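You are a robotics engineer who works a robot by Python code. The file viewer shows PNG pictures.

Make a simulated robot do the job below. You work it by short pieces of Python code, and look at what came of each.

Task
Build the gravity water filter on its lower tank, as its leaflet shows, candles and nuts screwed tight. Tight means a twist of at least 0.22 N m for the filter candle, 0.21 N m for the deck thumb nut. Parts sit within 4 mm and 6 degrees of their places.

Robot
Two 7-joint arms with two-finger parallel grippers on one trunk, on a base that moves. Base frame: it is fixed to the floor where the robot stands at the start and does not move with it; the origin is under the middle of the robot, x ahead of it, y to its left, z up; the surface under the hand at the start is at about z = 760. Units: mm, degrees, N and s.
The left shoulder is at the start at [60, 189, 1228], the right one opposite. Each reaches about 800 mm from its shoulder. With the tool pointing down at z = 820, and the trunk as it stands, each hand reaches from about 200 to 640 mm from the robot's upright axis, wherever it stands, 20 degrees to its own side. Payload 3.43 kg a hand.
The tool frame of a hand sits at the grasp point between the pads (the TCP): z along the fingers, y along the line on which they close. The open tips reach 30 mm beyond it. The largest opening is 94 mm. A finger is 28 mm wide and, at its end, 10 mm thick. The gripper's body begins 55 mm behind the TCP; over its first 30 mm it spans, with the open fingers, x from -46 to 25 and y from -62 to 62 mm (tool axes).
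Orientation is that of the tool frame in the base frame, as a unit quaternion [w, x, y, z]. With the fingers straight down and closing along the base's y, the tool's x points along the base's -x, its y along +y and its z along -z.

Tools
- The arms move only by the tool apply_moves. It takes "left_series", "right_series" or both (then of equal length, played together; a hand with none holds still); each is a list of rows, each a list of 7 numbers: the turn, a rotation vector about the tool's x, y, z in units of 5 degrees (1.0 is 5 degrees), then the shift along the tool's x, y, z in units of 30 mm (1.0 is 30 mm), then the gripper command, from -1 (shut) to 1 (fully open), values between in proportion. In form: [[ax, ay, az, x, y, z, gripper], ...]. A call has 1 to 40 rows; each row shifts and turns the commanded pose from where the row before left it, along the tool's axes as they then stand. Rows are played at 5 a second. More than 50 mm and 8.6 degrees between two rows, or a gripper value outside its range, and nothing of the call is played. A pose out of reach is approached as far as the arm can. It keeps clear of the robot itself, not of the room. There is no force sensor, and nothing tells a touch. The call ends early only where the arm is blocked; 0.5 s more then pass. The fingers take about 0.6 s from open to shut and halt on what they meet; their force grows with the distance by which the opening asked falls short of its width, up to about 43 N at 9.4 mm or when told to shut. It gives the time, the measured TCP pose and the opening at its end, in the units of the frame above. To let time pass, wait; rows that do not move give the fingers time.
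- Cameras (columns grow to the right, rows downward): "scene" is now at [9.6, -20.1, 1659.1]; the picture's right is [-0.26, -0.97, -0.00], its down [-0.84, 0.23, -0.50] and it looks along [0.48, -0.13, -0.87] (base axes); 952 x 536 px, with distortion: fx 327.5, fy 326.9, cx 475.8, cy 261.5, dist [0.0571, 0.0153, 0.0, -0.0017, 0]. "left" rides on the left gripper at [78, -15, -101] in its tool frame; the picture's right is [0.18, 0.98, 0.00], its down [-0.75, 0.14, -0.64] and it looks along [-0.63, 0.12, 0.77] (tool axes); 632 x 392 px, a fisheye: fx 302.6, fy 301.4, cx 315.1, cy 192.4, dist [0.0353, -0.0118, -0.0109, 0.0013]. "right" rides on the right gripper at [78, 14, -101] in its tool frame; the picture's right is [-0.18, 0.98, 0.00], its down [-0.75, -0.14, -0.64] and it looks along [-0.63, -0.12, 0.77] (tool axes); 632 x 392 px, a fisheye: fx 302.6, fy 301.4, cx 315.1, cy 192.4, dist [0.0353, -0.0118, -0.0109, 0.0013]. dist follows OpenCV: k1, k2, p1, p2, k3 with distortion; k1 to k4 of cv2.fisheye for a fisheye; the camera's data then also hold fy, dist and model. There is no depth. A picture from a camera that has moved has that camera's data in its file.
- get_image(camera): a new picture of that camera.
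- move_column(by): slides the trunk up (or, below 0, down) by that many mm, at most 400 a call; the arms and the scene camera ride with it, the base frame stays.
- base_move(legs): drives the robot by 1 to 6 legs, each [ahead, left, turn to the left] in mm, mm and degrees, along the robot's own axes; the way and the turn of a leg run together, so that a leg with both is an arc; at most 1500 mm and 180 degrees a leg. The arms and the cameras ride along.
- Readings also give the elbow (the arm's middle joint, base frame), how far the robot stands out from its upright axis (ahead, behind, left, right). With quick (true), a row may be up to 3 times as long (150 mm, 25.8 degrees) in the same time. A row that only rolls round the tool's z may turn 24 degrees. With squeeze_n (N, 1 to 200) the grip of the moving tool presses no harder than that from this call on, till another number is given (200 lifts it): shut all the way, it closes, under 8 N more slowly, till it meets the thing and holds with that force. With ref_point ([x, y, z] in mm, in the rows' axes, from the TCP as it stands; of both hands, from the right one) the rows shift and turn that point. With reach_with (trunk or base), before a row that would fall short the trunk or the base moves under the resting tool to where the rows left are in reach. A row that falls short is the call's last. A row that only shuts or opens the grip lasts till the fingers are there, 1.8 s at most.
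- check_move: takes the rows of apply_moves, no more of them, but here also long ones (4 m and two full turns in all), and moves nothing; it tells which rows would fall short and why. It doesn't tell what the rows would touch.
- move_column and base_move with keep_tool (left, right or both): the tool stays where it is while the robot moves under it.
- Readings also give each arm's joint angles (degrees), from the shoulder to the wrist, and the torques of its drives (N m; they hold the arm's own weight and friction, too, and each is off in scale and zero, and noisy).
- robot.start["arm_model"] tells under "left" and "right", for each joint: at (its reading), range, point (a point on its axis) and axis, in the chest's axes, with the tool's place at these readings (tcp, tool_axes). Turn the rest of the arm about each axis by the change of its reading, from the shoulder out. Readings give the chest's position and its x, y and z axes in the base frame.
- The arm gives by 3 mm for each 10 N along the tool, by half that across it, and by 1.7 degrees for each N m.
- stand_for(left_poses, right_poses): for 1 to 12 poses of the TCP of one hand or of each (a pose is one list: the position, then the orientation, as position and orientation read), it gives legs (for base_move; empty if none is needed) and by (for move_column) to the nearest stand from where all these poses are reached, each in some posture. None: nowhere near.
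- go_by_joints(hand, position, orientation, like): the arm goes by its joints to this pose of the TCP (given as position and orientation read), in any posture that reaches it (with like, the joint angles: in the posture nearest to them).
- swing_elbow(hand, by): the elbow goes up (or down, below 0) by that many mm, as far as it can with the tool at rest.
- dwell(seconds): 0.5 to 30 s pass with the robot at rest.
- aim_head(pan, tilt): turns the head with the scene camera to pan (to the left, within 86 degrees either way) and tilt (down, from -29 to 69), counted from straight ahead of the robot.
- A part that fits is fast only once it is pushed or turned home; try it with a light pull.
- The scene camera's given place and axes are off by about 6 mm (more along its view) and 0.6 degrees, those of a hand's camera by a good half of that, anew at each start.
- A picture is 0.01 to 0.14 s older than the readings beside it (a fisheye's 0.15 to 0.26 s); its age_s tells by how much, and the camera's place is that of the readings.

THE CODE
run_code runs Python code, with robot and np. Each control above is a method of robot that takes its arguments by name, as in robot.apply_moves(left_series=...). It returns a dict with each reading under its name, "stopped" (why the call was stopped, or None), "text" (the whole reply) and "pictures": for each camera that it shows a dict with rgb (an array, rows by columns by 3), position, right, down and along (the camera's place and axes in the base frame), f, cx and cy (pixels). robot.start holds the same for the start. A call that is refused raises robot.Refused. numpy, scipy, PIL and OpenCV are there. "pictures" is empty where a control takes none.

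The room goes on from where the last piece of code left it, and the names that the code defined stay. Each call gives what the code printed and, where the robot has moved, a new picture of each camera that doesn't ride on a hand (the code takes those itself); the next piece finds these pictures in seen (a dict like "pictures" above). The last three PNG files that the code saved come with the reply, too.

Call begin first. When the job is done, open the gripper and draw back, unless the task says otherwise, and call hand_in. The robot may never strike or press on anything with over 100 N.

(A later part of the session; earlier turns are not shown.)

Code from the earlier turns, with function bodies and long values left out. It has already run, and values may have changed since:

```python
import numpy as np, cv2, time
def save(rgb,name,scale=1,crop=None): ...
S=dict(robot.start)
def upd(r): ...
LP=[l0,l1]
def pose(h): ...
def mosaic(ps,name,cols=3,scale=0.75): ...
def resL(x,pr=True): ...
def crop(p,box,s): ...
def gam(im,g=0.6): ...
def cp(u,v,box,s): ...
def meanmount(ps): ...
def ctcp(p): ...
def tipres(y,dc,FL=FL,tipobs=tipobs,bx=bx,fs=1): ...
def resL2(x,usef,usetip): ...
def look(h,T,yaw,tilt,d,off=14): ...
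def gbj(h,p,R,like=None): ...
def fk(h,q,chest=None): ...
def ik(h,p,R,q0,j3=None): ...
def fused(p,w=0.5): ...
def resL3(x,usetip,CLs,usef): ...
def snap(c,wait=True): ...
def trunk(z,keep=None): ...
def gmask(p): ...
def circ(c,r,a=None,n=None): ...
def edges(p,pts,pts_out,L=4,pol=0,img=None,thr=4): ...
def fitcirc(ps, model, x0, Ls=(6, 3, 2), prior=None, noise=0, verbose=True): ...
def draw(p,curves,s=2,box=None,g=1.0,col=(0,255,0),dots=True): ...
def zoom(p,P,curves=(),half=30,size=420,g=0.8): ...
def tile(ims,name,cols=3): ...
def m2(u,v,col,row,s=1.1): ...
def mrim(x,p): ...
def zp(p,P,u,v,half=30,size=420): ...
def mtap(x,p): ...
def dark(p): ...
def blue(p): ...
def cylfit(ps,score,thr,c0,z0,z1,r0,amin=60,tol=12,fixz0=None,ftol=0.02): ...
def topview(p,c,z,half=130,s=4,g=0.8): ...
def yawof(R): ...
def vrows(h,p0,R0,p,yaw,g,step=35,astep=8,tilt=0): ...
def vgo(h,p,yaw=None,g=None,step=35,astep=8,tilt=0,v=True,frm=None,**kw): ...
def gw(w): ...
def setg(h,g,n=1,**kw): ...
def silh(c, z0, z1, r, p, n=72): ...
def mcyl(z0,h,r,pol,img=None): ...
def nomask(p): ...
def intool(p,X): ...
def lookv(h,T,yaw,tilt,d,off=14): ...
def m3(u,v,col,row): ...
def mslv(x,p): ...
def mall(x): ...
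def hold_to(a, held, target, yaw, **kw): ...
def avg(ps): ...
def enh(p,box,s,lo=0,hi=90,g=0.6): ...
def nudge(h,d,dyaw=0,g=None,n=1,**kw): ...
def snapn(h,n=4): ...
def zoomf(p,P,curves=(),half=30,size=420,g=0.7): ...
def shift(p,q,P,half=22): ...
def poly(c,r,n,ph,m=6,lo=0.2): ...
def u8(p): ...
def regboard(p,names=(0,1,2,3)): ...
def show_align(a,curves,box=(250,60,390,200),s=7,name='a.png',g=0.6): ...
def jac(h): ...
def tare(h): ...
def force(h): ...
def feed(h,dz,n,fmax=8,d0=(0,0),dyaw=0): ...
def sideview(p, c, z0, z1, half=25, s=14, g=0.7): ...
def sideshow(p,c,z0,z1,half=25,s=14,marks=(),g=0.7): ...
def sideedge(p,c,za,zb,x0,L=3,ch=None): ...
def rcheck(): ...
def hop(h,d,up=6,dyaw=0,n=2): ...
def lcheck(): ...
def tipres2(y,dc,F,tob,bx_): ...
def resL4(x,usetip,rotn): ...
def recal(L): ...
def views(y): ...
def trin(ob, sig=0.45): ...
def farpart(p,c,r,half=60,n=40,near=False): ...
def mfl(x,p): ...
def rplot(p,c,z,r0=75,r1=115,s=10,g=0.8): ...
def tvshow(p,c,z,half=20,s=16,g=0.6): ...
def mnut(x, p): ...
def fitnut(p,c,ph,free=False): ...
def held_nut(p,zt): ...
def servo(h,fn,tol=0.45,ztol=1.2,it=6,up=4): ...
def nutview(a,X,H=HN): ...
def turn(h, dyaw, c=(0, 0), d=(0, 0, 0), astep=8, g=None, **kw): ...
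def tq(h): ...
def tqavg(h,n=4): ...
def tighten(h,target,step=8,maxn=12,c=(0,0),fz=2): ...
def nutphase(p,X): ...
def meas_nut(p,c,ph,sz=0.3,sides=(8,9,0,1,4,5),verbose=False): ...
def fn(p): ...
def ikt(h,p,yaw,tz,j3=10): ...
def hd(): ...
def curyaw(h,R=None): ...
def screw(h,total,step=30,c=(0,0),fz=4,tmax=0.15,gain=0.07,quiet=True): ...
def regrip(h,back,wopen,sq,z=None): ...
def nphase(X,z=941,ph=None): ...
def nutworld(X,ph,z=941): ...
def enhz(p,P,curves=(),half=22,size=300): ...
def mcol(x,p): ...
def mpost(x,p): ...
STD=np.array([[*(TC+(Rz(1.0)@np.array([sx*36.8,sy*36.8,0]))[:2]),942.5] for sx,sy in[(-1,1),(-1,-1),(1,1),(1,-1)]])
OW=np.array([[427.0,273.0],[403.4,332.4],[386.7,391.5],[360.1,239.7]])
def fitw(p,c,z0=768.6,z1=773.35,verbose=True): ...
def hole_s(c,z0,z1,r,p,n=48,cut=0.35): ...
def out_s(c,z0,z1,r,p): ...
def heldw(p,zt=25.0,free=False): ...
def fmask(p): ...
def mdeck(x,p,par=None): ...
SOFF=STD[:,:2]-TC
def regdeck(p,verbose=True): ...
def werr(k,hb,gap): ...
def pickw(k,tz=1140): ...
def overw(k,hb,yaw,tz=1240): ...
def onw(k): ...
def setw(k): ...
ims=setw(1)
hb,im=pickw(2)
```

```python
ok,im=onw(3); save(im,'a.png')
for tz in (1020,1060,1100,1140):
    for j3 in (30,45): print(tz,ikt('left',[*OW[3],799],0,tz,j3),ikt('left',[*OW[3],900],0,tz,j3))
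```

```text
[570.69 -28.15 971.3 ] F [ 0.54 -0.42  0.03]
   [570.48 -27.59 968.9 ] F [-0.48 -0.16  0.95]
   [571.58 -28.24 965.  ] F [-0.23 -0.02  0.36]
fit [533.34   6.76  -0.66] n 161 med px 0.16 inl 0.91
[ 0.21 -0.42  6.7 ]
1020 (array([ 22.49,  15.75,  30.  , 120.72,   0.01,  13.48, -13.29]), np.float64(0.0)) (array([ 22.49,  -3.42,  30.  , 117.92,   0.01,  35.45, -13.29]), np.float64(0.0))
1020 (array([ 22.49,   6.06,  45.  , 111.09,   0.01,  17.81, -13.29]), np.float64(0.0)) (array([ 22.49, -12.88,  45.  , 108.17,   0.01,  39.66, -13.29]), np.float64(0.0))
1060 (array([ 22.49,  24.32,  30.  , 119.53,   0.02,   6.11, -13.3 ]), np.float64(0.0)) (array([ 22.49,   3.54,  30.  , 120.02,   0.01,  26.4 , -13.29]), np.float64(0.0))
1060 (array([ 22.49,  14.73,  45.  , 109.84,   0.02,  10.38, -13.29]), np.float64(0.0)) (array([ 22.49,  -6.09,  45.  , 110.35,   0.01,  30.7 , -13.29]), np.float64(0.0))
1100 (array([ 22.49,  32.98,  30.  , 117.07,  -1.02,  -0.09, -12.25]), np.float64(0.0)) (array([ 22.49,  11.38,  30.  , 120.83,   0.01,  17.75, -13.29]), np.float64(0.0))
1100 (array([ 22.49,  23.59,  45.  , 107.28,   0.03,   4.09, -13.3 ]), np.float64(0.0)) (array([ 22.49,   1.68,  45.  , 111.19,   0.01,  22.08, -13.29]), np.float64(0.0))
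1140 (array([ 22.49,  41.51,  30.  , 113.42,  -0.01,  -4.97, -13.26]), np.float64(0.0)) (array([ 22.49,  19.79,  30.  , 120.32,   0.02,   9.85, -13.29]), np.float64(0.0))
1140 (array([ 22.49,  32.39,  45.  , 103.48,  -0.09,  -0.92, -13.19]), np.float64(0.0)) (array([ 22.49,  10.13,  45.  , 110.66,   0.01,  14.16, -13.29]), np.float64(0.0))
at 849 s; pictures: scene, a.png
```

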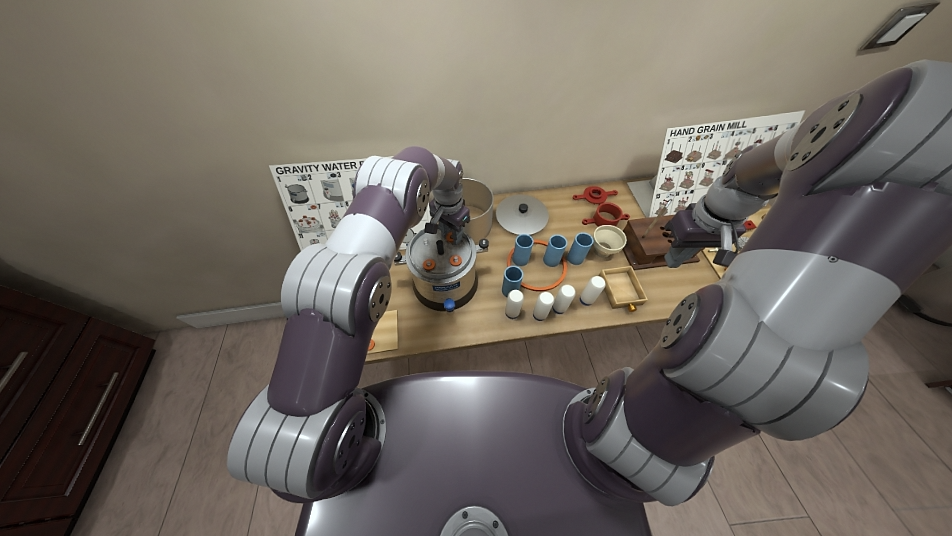

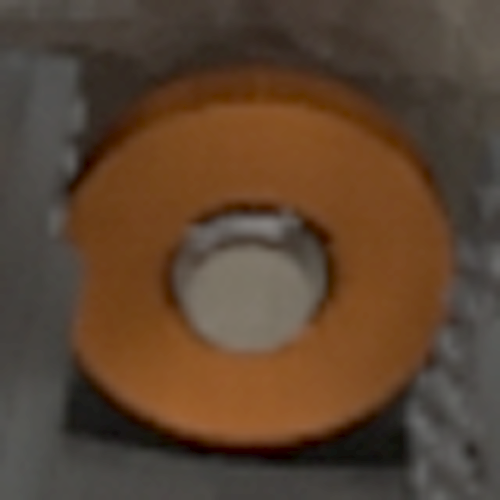

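```python
ims=setw(3)
vgo('left',[430,200,1025],0,g=gw(46),v=False)
r=upd(robot.base_move(legs=[[0,0,12]])); print(r['stopped'], hd())
hb,im=pickw(3,1100)
vgo('left',[400,240,880],0,v=False)
r=upd(robot.base_move(legs=[[0,0,-9]])); print(r['stopped'], hd(),pose('left')[0])
tile(ims+[im]+overw(2,hb,45,1260),'a.png',3)
```

```text
[570.33 -28.61 963.8 ] F [ 0.4 -0.1  0.5]
   [571.55 -29.54 962.  ] F [-0.52 -0.09  1.05]
   [571.33 -28.98 959.1 ] F [-0.3  -0.01  0.39]
   [571.15 -29.05 957.1 ] F [-0.43  0.06  0.85]
   [571.29 -28.03 955.2 ] F [-1.01 -0.47  2.11]
   [571.29 -28.03 955.2 ] F [-0.71 -0.01  4.27]
fit [534.87   6.89  -0.02] n 165 med px 0.22 inl 0.92
[571.69 -28.77 955.92] [534.87   6.89  -0.02]
None 2.6999999999999993
trunk 1103.6 None [360.44 239.69 870.1 ] [ 399.09 -379.16  980.2 ]
fit [359.93 239.26] n 48 med px 0.47 inl 0.71
left at [361.49 238.92 803.1 ] err [ 1.56 -0.34  0.1 ] [-0.2  -0.15  0.49] w 46.1 j [6.4, 25.3, 44.7, 99.7, 1.6, 10.1, -10.2]
fit [360.26 239.52] n 48 med px 0.71 inl 0.54
[360.84 240.06 798.5 ] [-0.79  1.08  1.31]
31.0 [ 0.06 -0.07 -0.16]
[360.37 240.32 799.02]
fit [359.65 240.16] n 64 med px 0.2 inl 1.0
held [ 0.03 -0.02 29.76] 31.0
None -6.600000000000001 [433.09 174.6  879.2 ]
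trunk 1260.7 None [ 432.81  174.5  1023.1 ] [ 336.53 -438.31 1137.9 ]
left at [ 568.77   43.84 1027.6 ] err [-1.09 -0.7   2.6 ] [ 0.06 -0.1   0.01] w 31.0 j [-9.4, 49.5, 19.5, 62.9, -0.1, 47.9, 60.9]
fit [534.15   8.12  -1.6 ] n 148 med px 0.54 inl 0.8
left at [571.91  44.3  984.6 ] err [ 2.06 -0.28  0.34] [ 0.06 -0.1   0.01] w 31.0 j [-9.2, 54.9, 20.3, 60.2, -0.2, 44.4, 60.7]
fit [534.75   7.87  -1.61] n 149 med px 0.51 inl 0.84
[ -1.11   1.5  -10.58]
fit [533.8    7.54  -0.52] n 147 med px 0.21 inl 0.94
   servo err [ 0.53 -1.28  1.31]
fit [534.58   7.26   0.02] n 148 med px 0.17 inl 0.93
   servo err [-0.23 -0.75  0.95]
fit [533.53   7.78  -0.3 ] n 151 med px 0.23 inl 0.94
   servo err [-0.25  0.12 -0.07]
fit [533.53   7.78  -0.3 ] n 151 med px 0.23 inl 0.94
at 882 s; pictures: scene, a.png
```

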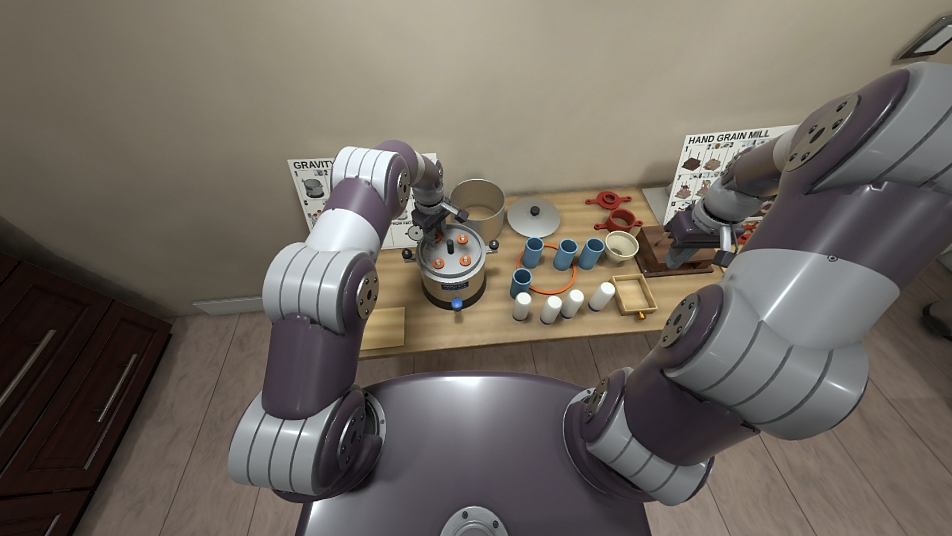

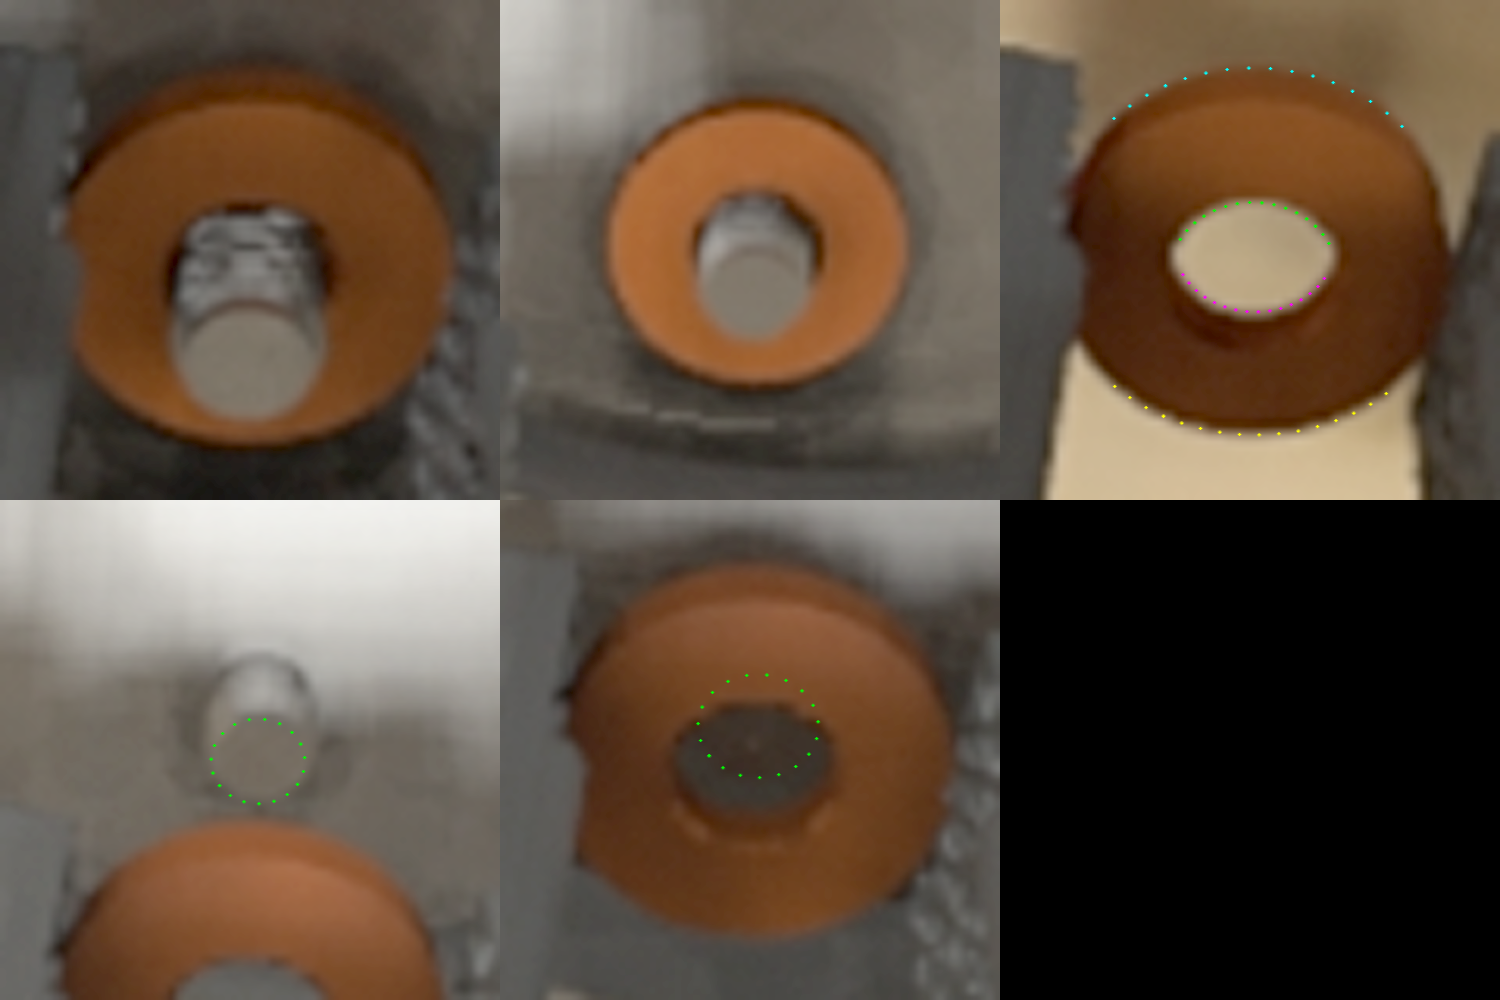

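```python
ok,im=onw(2); save(im,'a.png')
```

```text
[570.1  45.1 972.8] F [-0.17 -0.29  0.61]
   [570.53  45.37 969.7 ] F [-0.09 -0.18 -0.41]
   [569.84  45.22 966.9 ] F [ 0.19 -0.09 -0.28]
fit [533.9    7.09   0.41] n 150 med px 0.2 inl 0.94
[ 0.57 -0.4   5.61]
at 885 s; pictures: scene, a.png
```

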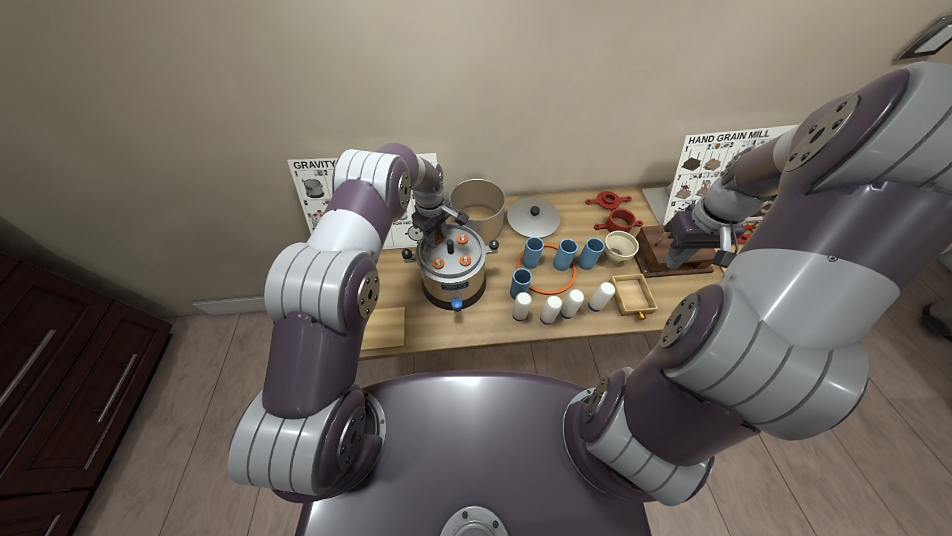

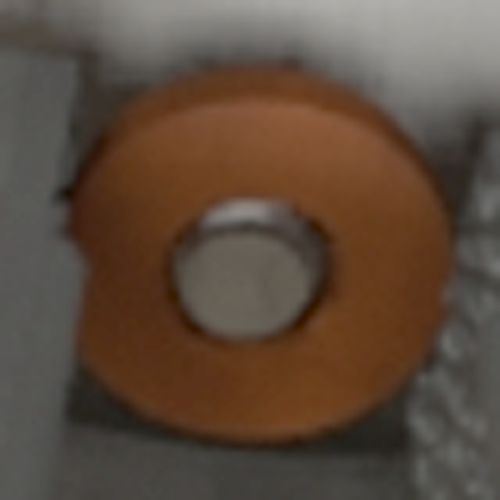

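```python
ims=setw(2)
WS=[]
for (x,y,z,yw) in [(520,6,1022,0),(520,25,1022,-60),(520,0,1022,60)]:
    vgo('left',[x,y,z],yw,g=1,v=False); WS.append(snapn('left',2))
mosaic([u8(p) for p in WS],'a.png',2,1.2)
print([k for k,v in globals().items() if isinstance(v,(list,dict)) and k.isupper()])
```

```text
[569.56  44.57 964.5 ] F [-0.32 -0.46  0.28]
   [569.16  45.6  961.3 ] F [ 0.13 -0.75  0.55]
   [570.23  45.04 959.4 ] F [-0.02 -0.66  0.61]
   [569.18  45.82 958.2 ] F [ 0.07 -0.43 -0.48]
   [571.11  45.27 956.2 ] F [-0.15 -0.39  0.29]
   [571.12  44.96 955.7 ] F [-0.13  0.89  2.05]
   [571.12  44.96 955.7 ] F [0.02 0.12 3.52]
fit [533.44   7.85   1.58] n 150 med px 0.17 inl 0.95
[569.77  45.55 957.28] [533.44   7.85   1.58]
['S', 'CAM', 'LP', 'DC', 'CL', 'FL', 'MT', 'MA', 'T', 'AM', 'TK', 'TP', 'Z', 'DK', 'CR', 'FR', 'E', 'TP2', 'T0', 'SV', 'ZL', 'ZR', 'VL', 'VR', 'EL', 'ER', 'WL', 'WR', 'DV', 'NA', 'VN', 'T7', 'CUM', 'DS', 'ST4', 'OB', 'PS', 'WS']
at 901 s; pictures: scene, a.png
```

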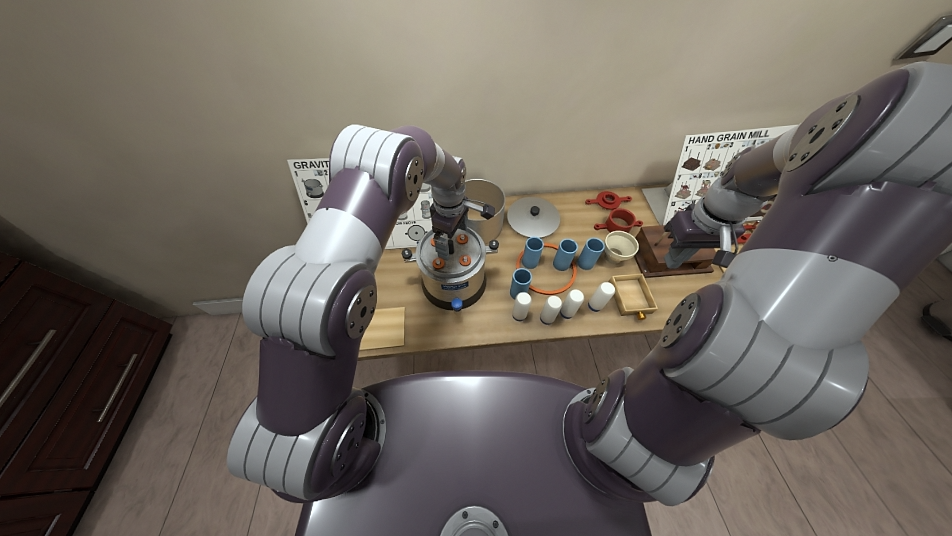

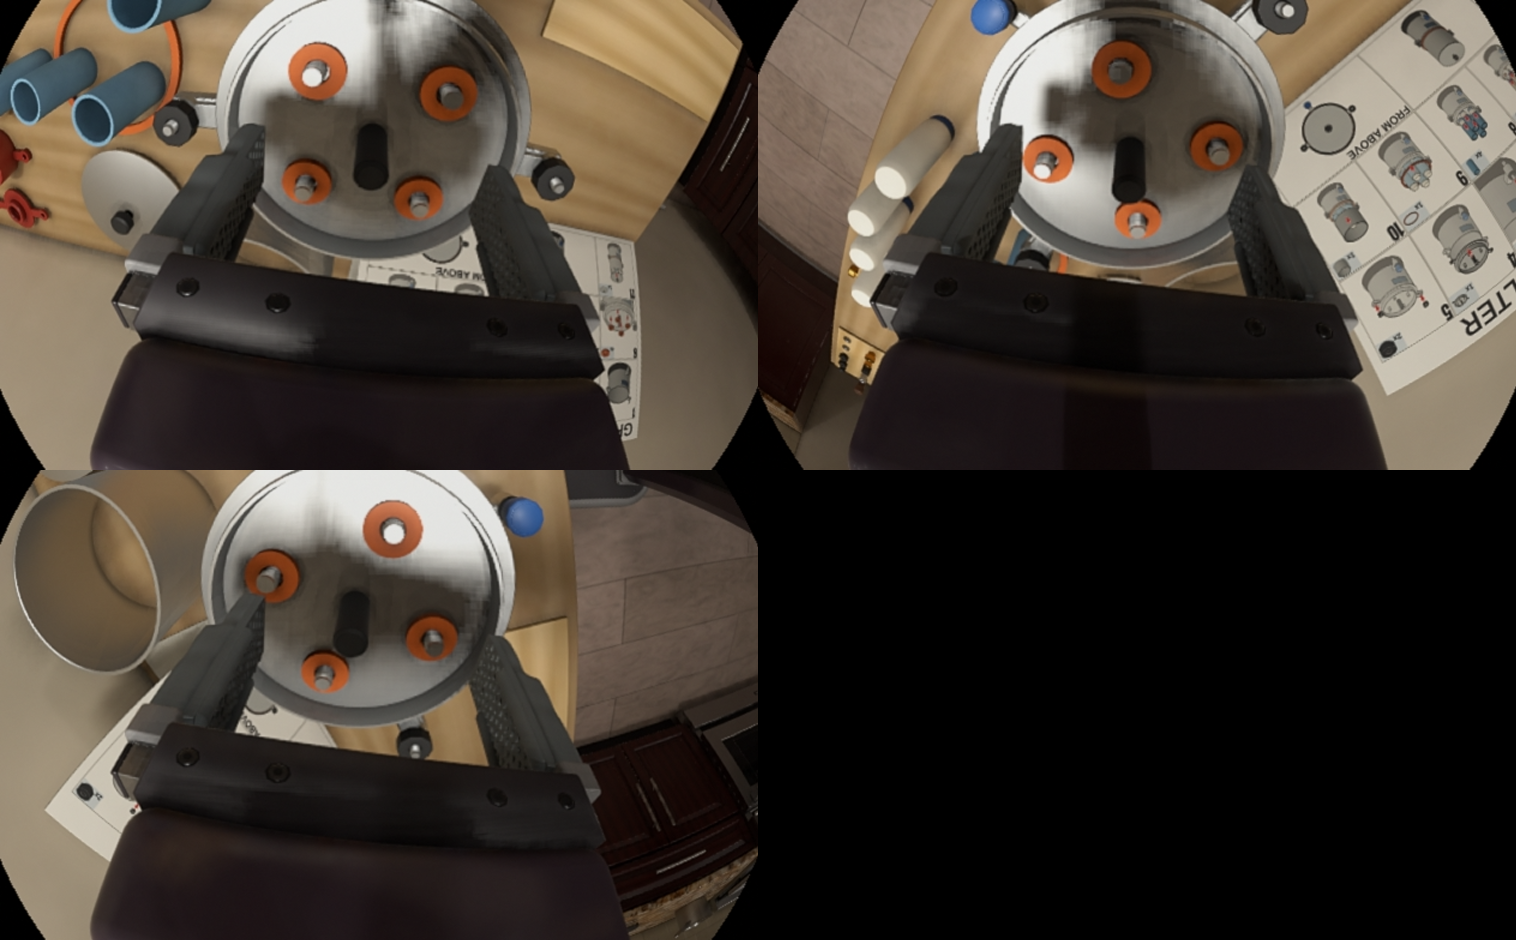

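```python
print(type(LP),len(LP))
L_=list(LP.values()) if isinstance(LP,dict) else LP
mosaic([np.ascontiguousarray(u8(p)['rgb'][::-1,::-1]) for p in L_],'a.png',2,1.3)
```

```text
<class 'list'> 6
at 901 s; pictures: a.png
```

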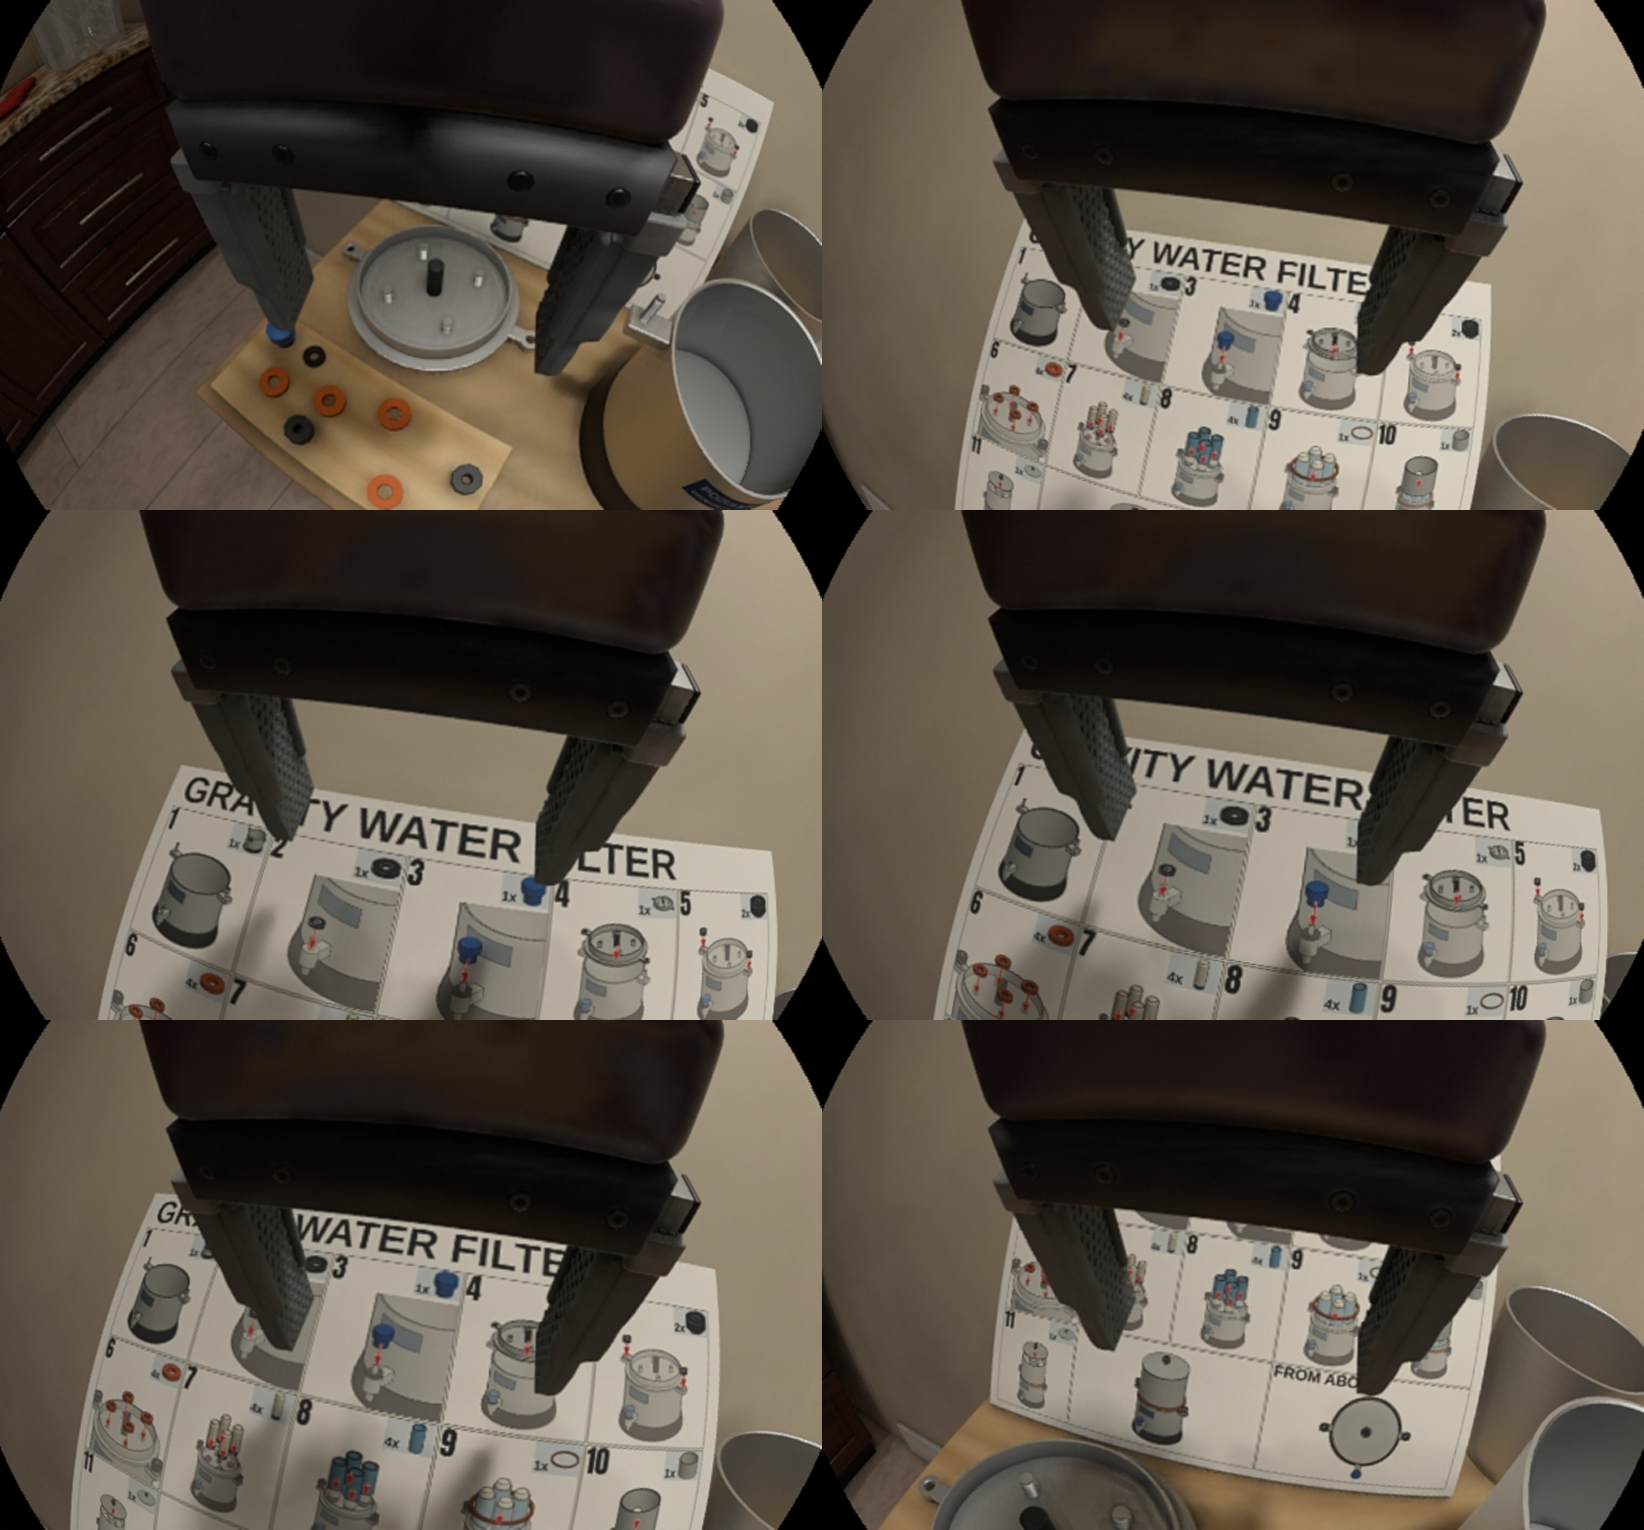

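```python
vgo('left',[400,300,1130],0,g=-1,squeeze_n=200)
r=upd(robot.base_move(legs=[[0,0,16]])); print(r['stopped'], hd(),pose('left')[0],pose('right')[0])
CD=np.array([[387,-177],[370,-260],[382,-325],[394,-417.]])
vgo('right',[420,-260,1060],0,g=1)
trunk(1160)
CS=[]
for (x,y,z,yw) in [(420,-200,950,0),(420,-300,950,0),(420,-390,950,0),(400,-230,950,50),(400,-300,950,-50)]:
    vgo('right',[x,y,z],yw); CS.append(snapn('right',2))
tile([draw(u8(p),[circ([*c,872],20,np.linspace(0,6.28,20)) for c in CD],1.2) for p in CS],'a.png',2)
```

```text
left at [ 398.43  298.94 1131.  ] err [-1.57 -1.06  1.  ] [0.   0.   0.49] w 0.2 j [27.1, 6.6, 30.3, 104.0, 0.3, 38.9, -20.6]
None 9.6 [ 298.31  400.72 1130.1 ] [ 444.4  -326.42 1137.9 ]
right at [ 418.49 -261.17 1059.  ] err [-1.51 -1.17 -1.  ] [0.34 0.06 0.15] w 93.7 j [24.7, 18.6, 28.1, 107.9, 0.8, 25.3, -15.7]
trunk 1160.9 None [ 298.39  398.82 1031.1 ] [ 419.47 -260.37  960.4 ]
right at [ 419.49 -200.16  947.9 ] err [-0.51 -0.16 -2.1 ] [0.2  0.15 0.13] w 93.7 j [14.2, 18.5, 30.0, 108.9, 0.2, 22.7, -4.7]
right at [ 419.67 -300.78  951.2 ] err [-0.33 -0.78  1.2 ] [0.09 0.13 0.13] w 93.7 j [30.6, 21.3, 28.4, 104.5, 0.0, 25.7, -20.9]
right at [ 421.25 -390.58  950.2 ] err [ 1.25 -0.58  0.2 ] [ 0.    0.   -0.32] w 93.7 j [43.0, 27.7, 25.3, 95.9, -0.2, 31.0, -32.6]
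right at [ 398.94 -230.33  950.4 ] err [-1.06 -0.33  0.4 ] [0.   0.   0.29] w 93.7 j [20.0, 15.4, 31.7, 111.9, 0.5, 20.8, -60.9]
right at [ 399.53 -299.41  950.4 ] err [-0.47  0.59  0.4 ] [-0.19  0.17 -0.04] w 93.7 j [31.6, 18.1, 30.7, 107.8, -0.7, 23.5, 29.0]
at 918 s; pictures: scene, a.png
```

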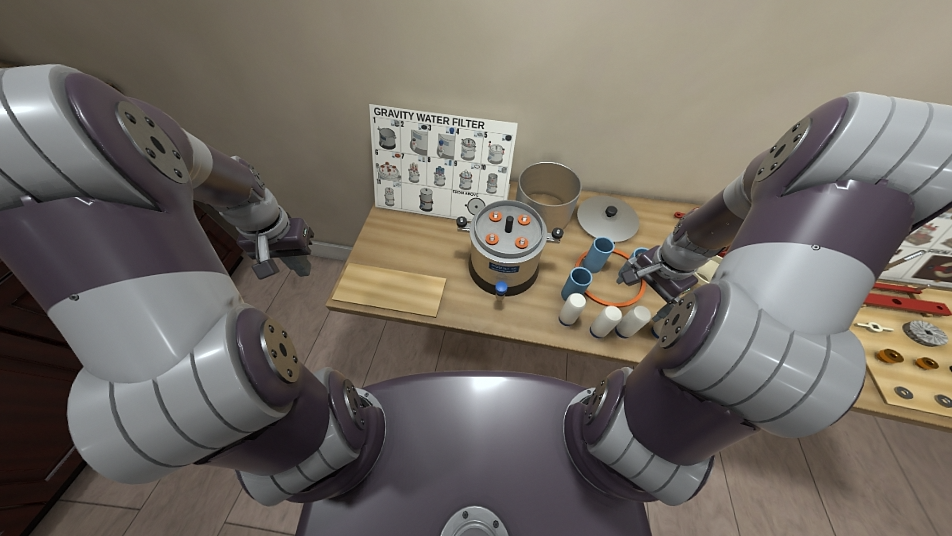

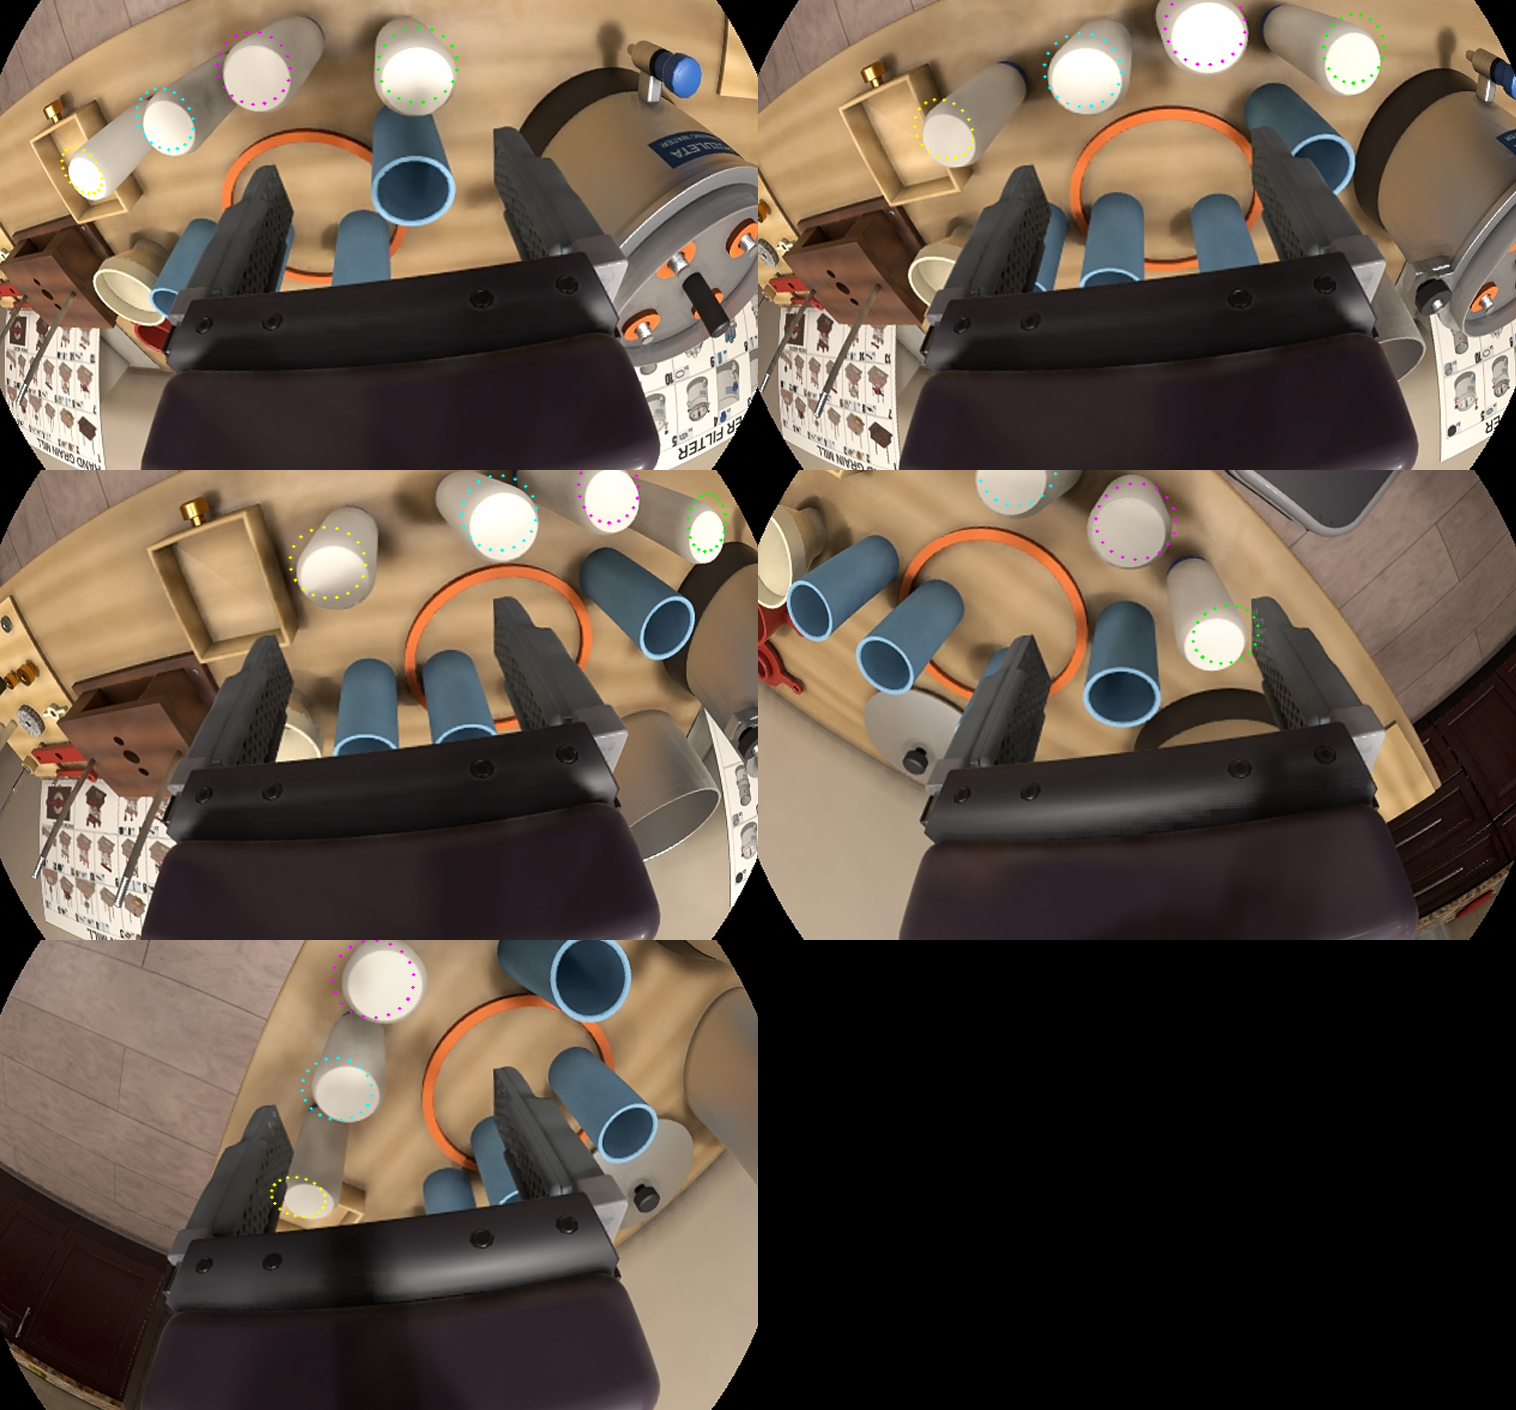

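```python
ck=[[(0,418,76),(1,593,62),(2,707,65),(3,456,174)],[(0,257,77),(1,450,37),(2,611,30),(3,375,62),(4,385,44)],[(0,168,128),(1,328,80),(2,503,55),(4,346,152)],[(0,87,178),(1,190,139),(2,333,104),(4,309,260)]]
C0=[trin([(CS[i],((u+.5)/1.2-.5,(v+.5)/1.2-.5)) for i,u,v in row]) for row in ck]
def mct(x,p): return [(circ(x[4*k:4*k+3],x[4*k+3],np.linspace(0,6.28,48)),circ(x[4*k:4*k+3],x[4*k+3]+1,np.linspace(0,6.28,48)),-1) for k in range(4)]
x=fitcirc(CS,mct,np.concatenate([[*c,17.5] for c in C0]),(3,2,1.5),noise=0.5); CT=x.reshape(4,4); print(CT,fitcirc.nz)
tile([zoomf(CS[i],CT[k,:3]-[0,0,30],[circ(CT[k,:3],CT[k,3],np.linspace(0,6.28,24)),circ([*CT[k,:2],762],20,np.linspace(0,6.28,24)),circ([*CT[k,:2],870],20,np.linspace(0,6.28,24))],65,520,1) for k,i in[(0,0),(0,1),(0,3),(3,1),(3,2),(2,4)]],'a.png',3)
```

```text
[ 394.93 -178.13  872.8 ] res [4.1 2.  1.  1. ] sd [0.63 0.58 1.28]
[ 375.89 -259.02  872.17] res [1.3 0.7 1.6 2.8 0.9] sd [0.36 0.3  0.75]
[ 387.63 -323.8   872.73] res [0.2 0.7 1.  0.8] sd [0.34 0.33 0.71]
[ 401.21 -415.73  871.57] res [0.2 0.8 0.8 1.2] sd [0.47 0.63 0.9 ]
fit [ 395.64 -178.71  874.29   18.27  376.25 -259.46  874.23   18.22  388.35 -323.86  874.07   18.22  401.98 -415.41  873.66   18.26] n 807 med px 0.15 inl 0.99
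[[ 395.64 -178.71  874.29   18.27]
 [ 376.25 -259.46  874.23   18.22]
 [ 388.35 -323.86  874.07   18.22]
 [ 401.98 -415.41  873.66   18.26]] [[ 0.65 -0.12  0.48]
 [ 0.51  0.22 -0.05]
 [-0.62 -0.09 -0.2 ]
 [-0.17 -0.13  0.06]
 [-0.2   0.13 -0.17]]
at 918 s; pictures: a.png
```

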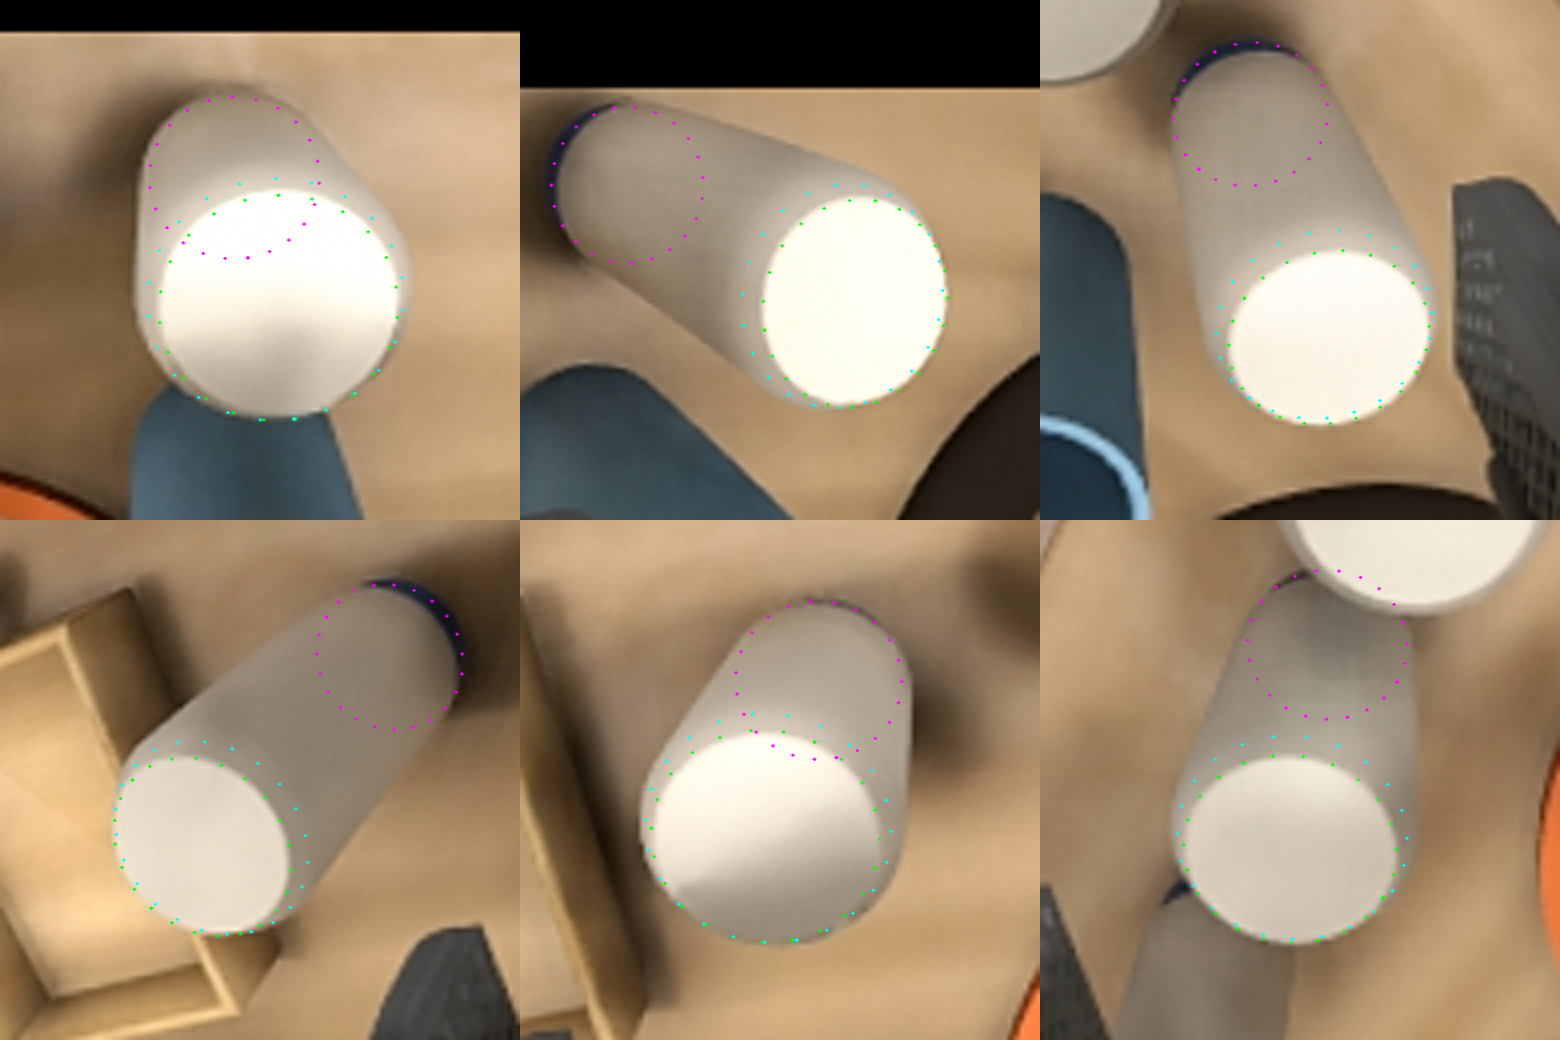

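```python
def fitct(p,c,z=874.0,sz=0.4,verbose=True):
    a=np.linspace(0,6.28,60)
    return fitcirc([p],lambda x,q:[(circ(x,18.23,a),circ(x,19.23,a),-1)],[c[0],c[1],z],(4,2,1.5),prior=lambda x:[(x[2]-z)/sz],verbose=verbose)
vgo('right',[*CT[0,:2],950],0,g=gw(62),v=False)
trunk(1120)
p=snapn('right',2); x=fitct(p,CT[0]); print(p['est'][0])
vgo('right',[*x[:2],862],0,frm=p['est'])
p=snapn('right',2); x=fitct(p,CT[0]); print(intool(p,x))
save(draw(u8(p),[circ(x,18.2,np.linspace(0,6.28,24))],2),'a.png')
```

```text
trunk 1121.2 None [298.86 400.4  990.2 ] [ 396.07 -177.66  910.8 ]
fit [ 395.17 -179.45  874.41] n 58 med px 0.36 inl 0.97
[ 395.87 -178.17  911.23]
right at [ 394.92 -179.39  860.6 ] err [-0.26  0.06 -1.4 ] [-0.04  0.23  0.15] w 61.8 j [10.7, 22.1, 35.9, 109.9, 0.3, 12.0, -1.5]
fit [ 395.82 -178.94  873.14] n 36 med px 0.28 inl 0.94
[ -0.61   0.6  -12.13]
at 924 s; pictures: scene, a.png
```

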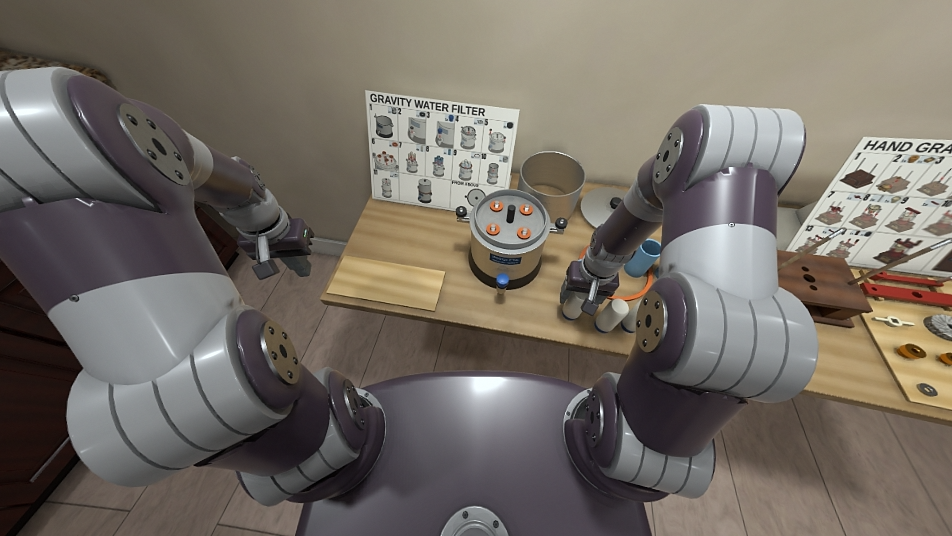

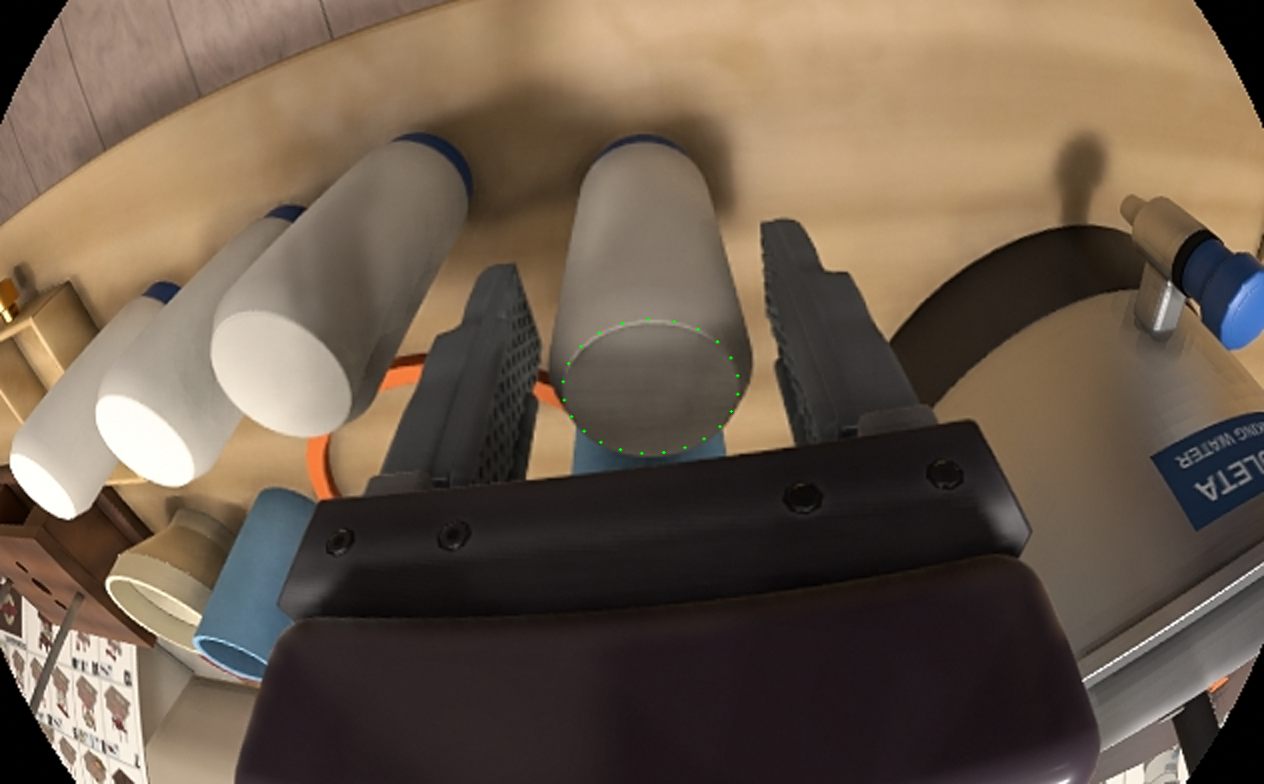

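```python
hop('right',[0.6,0.5,0],up=5)
p=snapn('right',2); x=fitct(p,CT[0]); print(intool(p,x))
tare('right')
w=setg('right',-1,squeeze_n=30); print(w,force('right'))
pc0=snapn('right',2); x=fitct(pc0,CT[0]); print(intool(pc0,x),pc0['est'][0])
nudge('right',[0,0,20],n=2); print(force('right'))
pc1=snapn('right',2); x1=fitct(pc1,CT[0],pc1['est'][0][2]+12.5); print(intool(pc1,x1),S['right_gripper_width'])
tile([zoomf(q,q['est'][0]-[0,0,30],(),100,700,0.8) for q in(pc0,pc1)],'a.png',2)
```

```text
fit [ 395.6  -178.95  873.36] n 38 med px 0.38 inl 0.87
[ -0.05   0.51 -11.95]
43.9 [-0.76 -0.52 -0.28]
fit [ 392.01 -179.22  878.99] n 20 med px 0.28 inl 0.8
[  4.1    0.33 -18.53] [ 396.11 -179.56  860.45]
[ 0.11 -0.68 -3.13]
fit [ 395.28 -179.9   893.44] n 21 med px 0.32 inl 0.86
[  0.11  -0.52 -12.17] 43.9
at 929 s; pictures: scene, a.png
```

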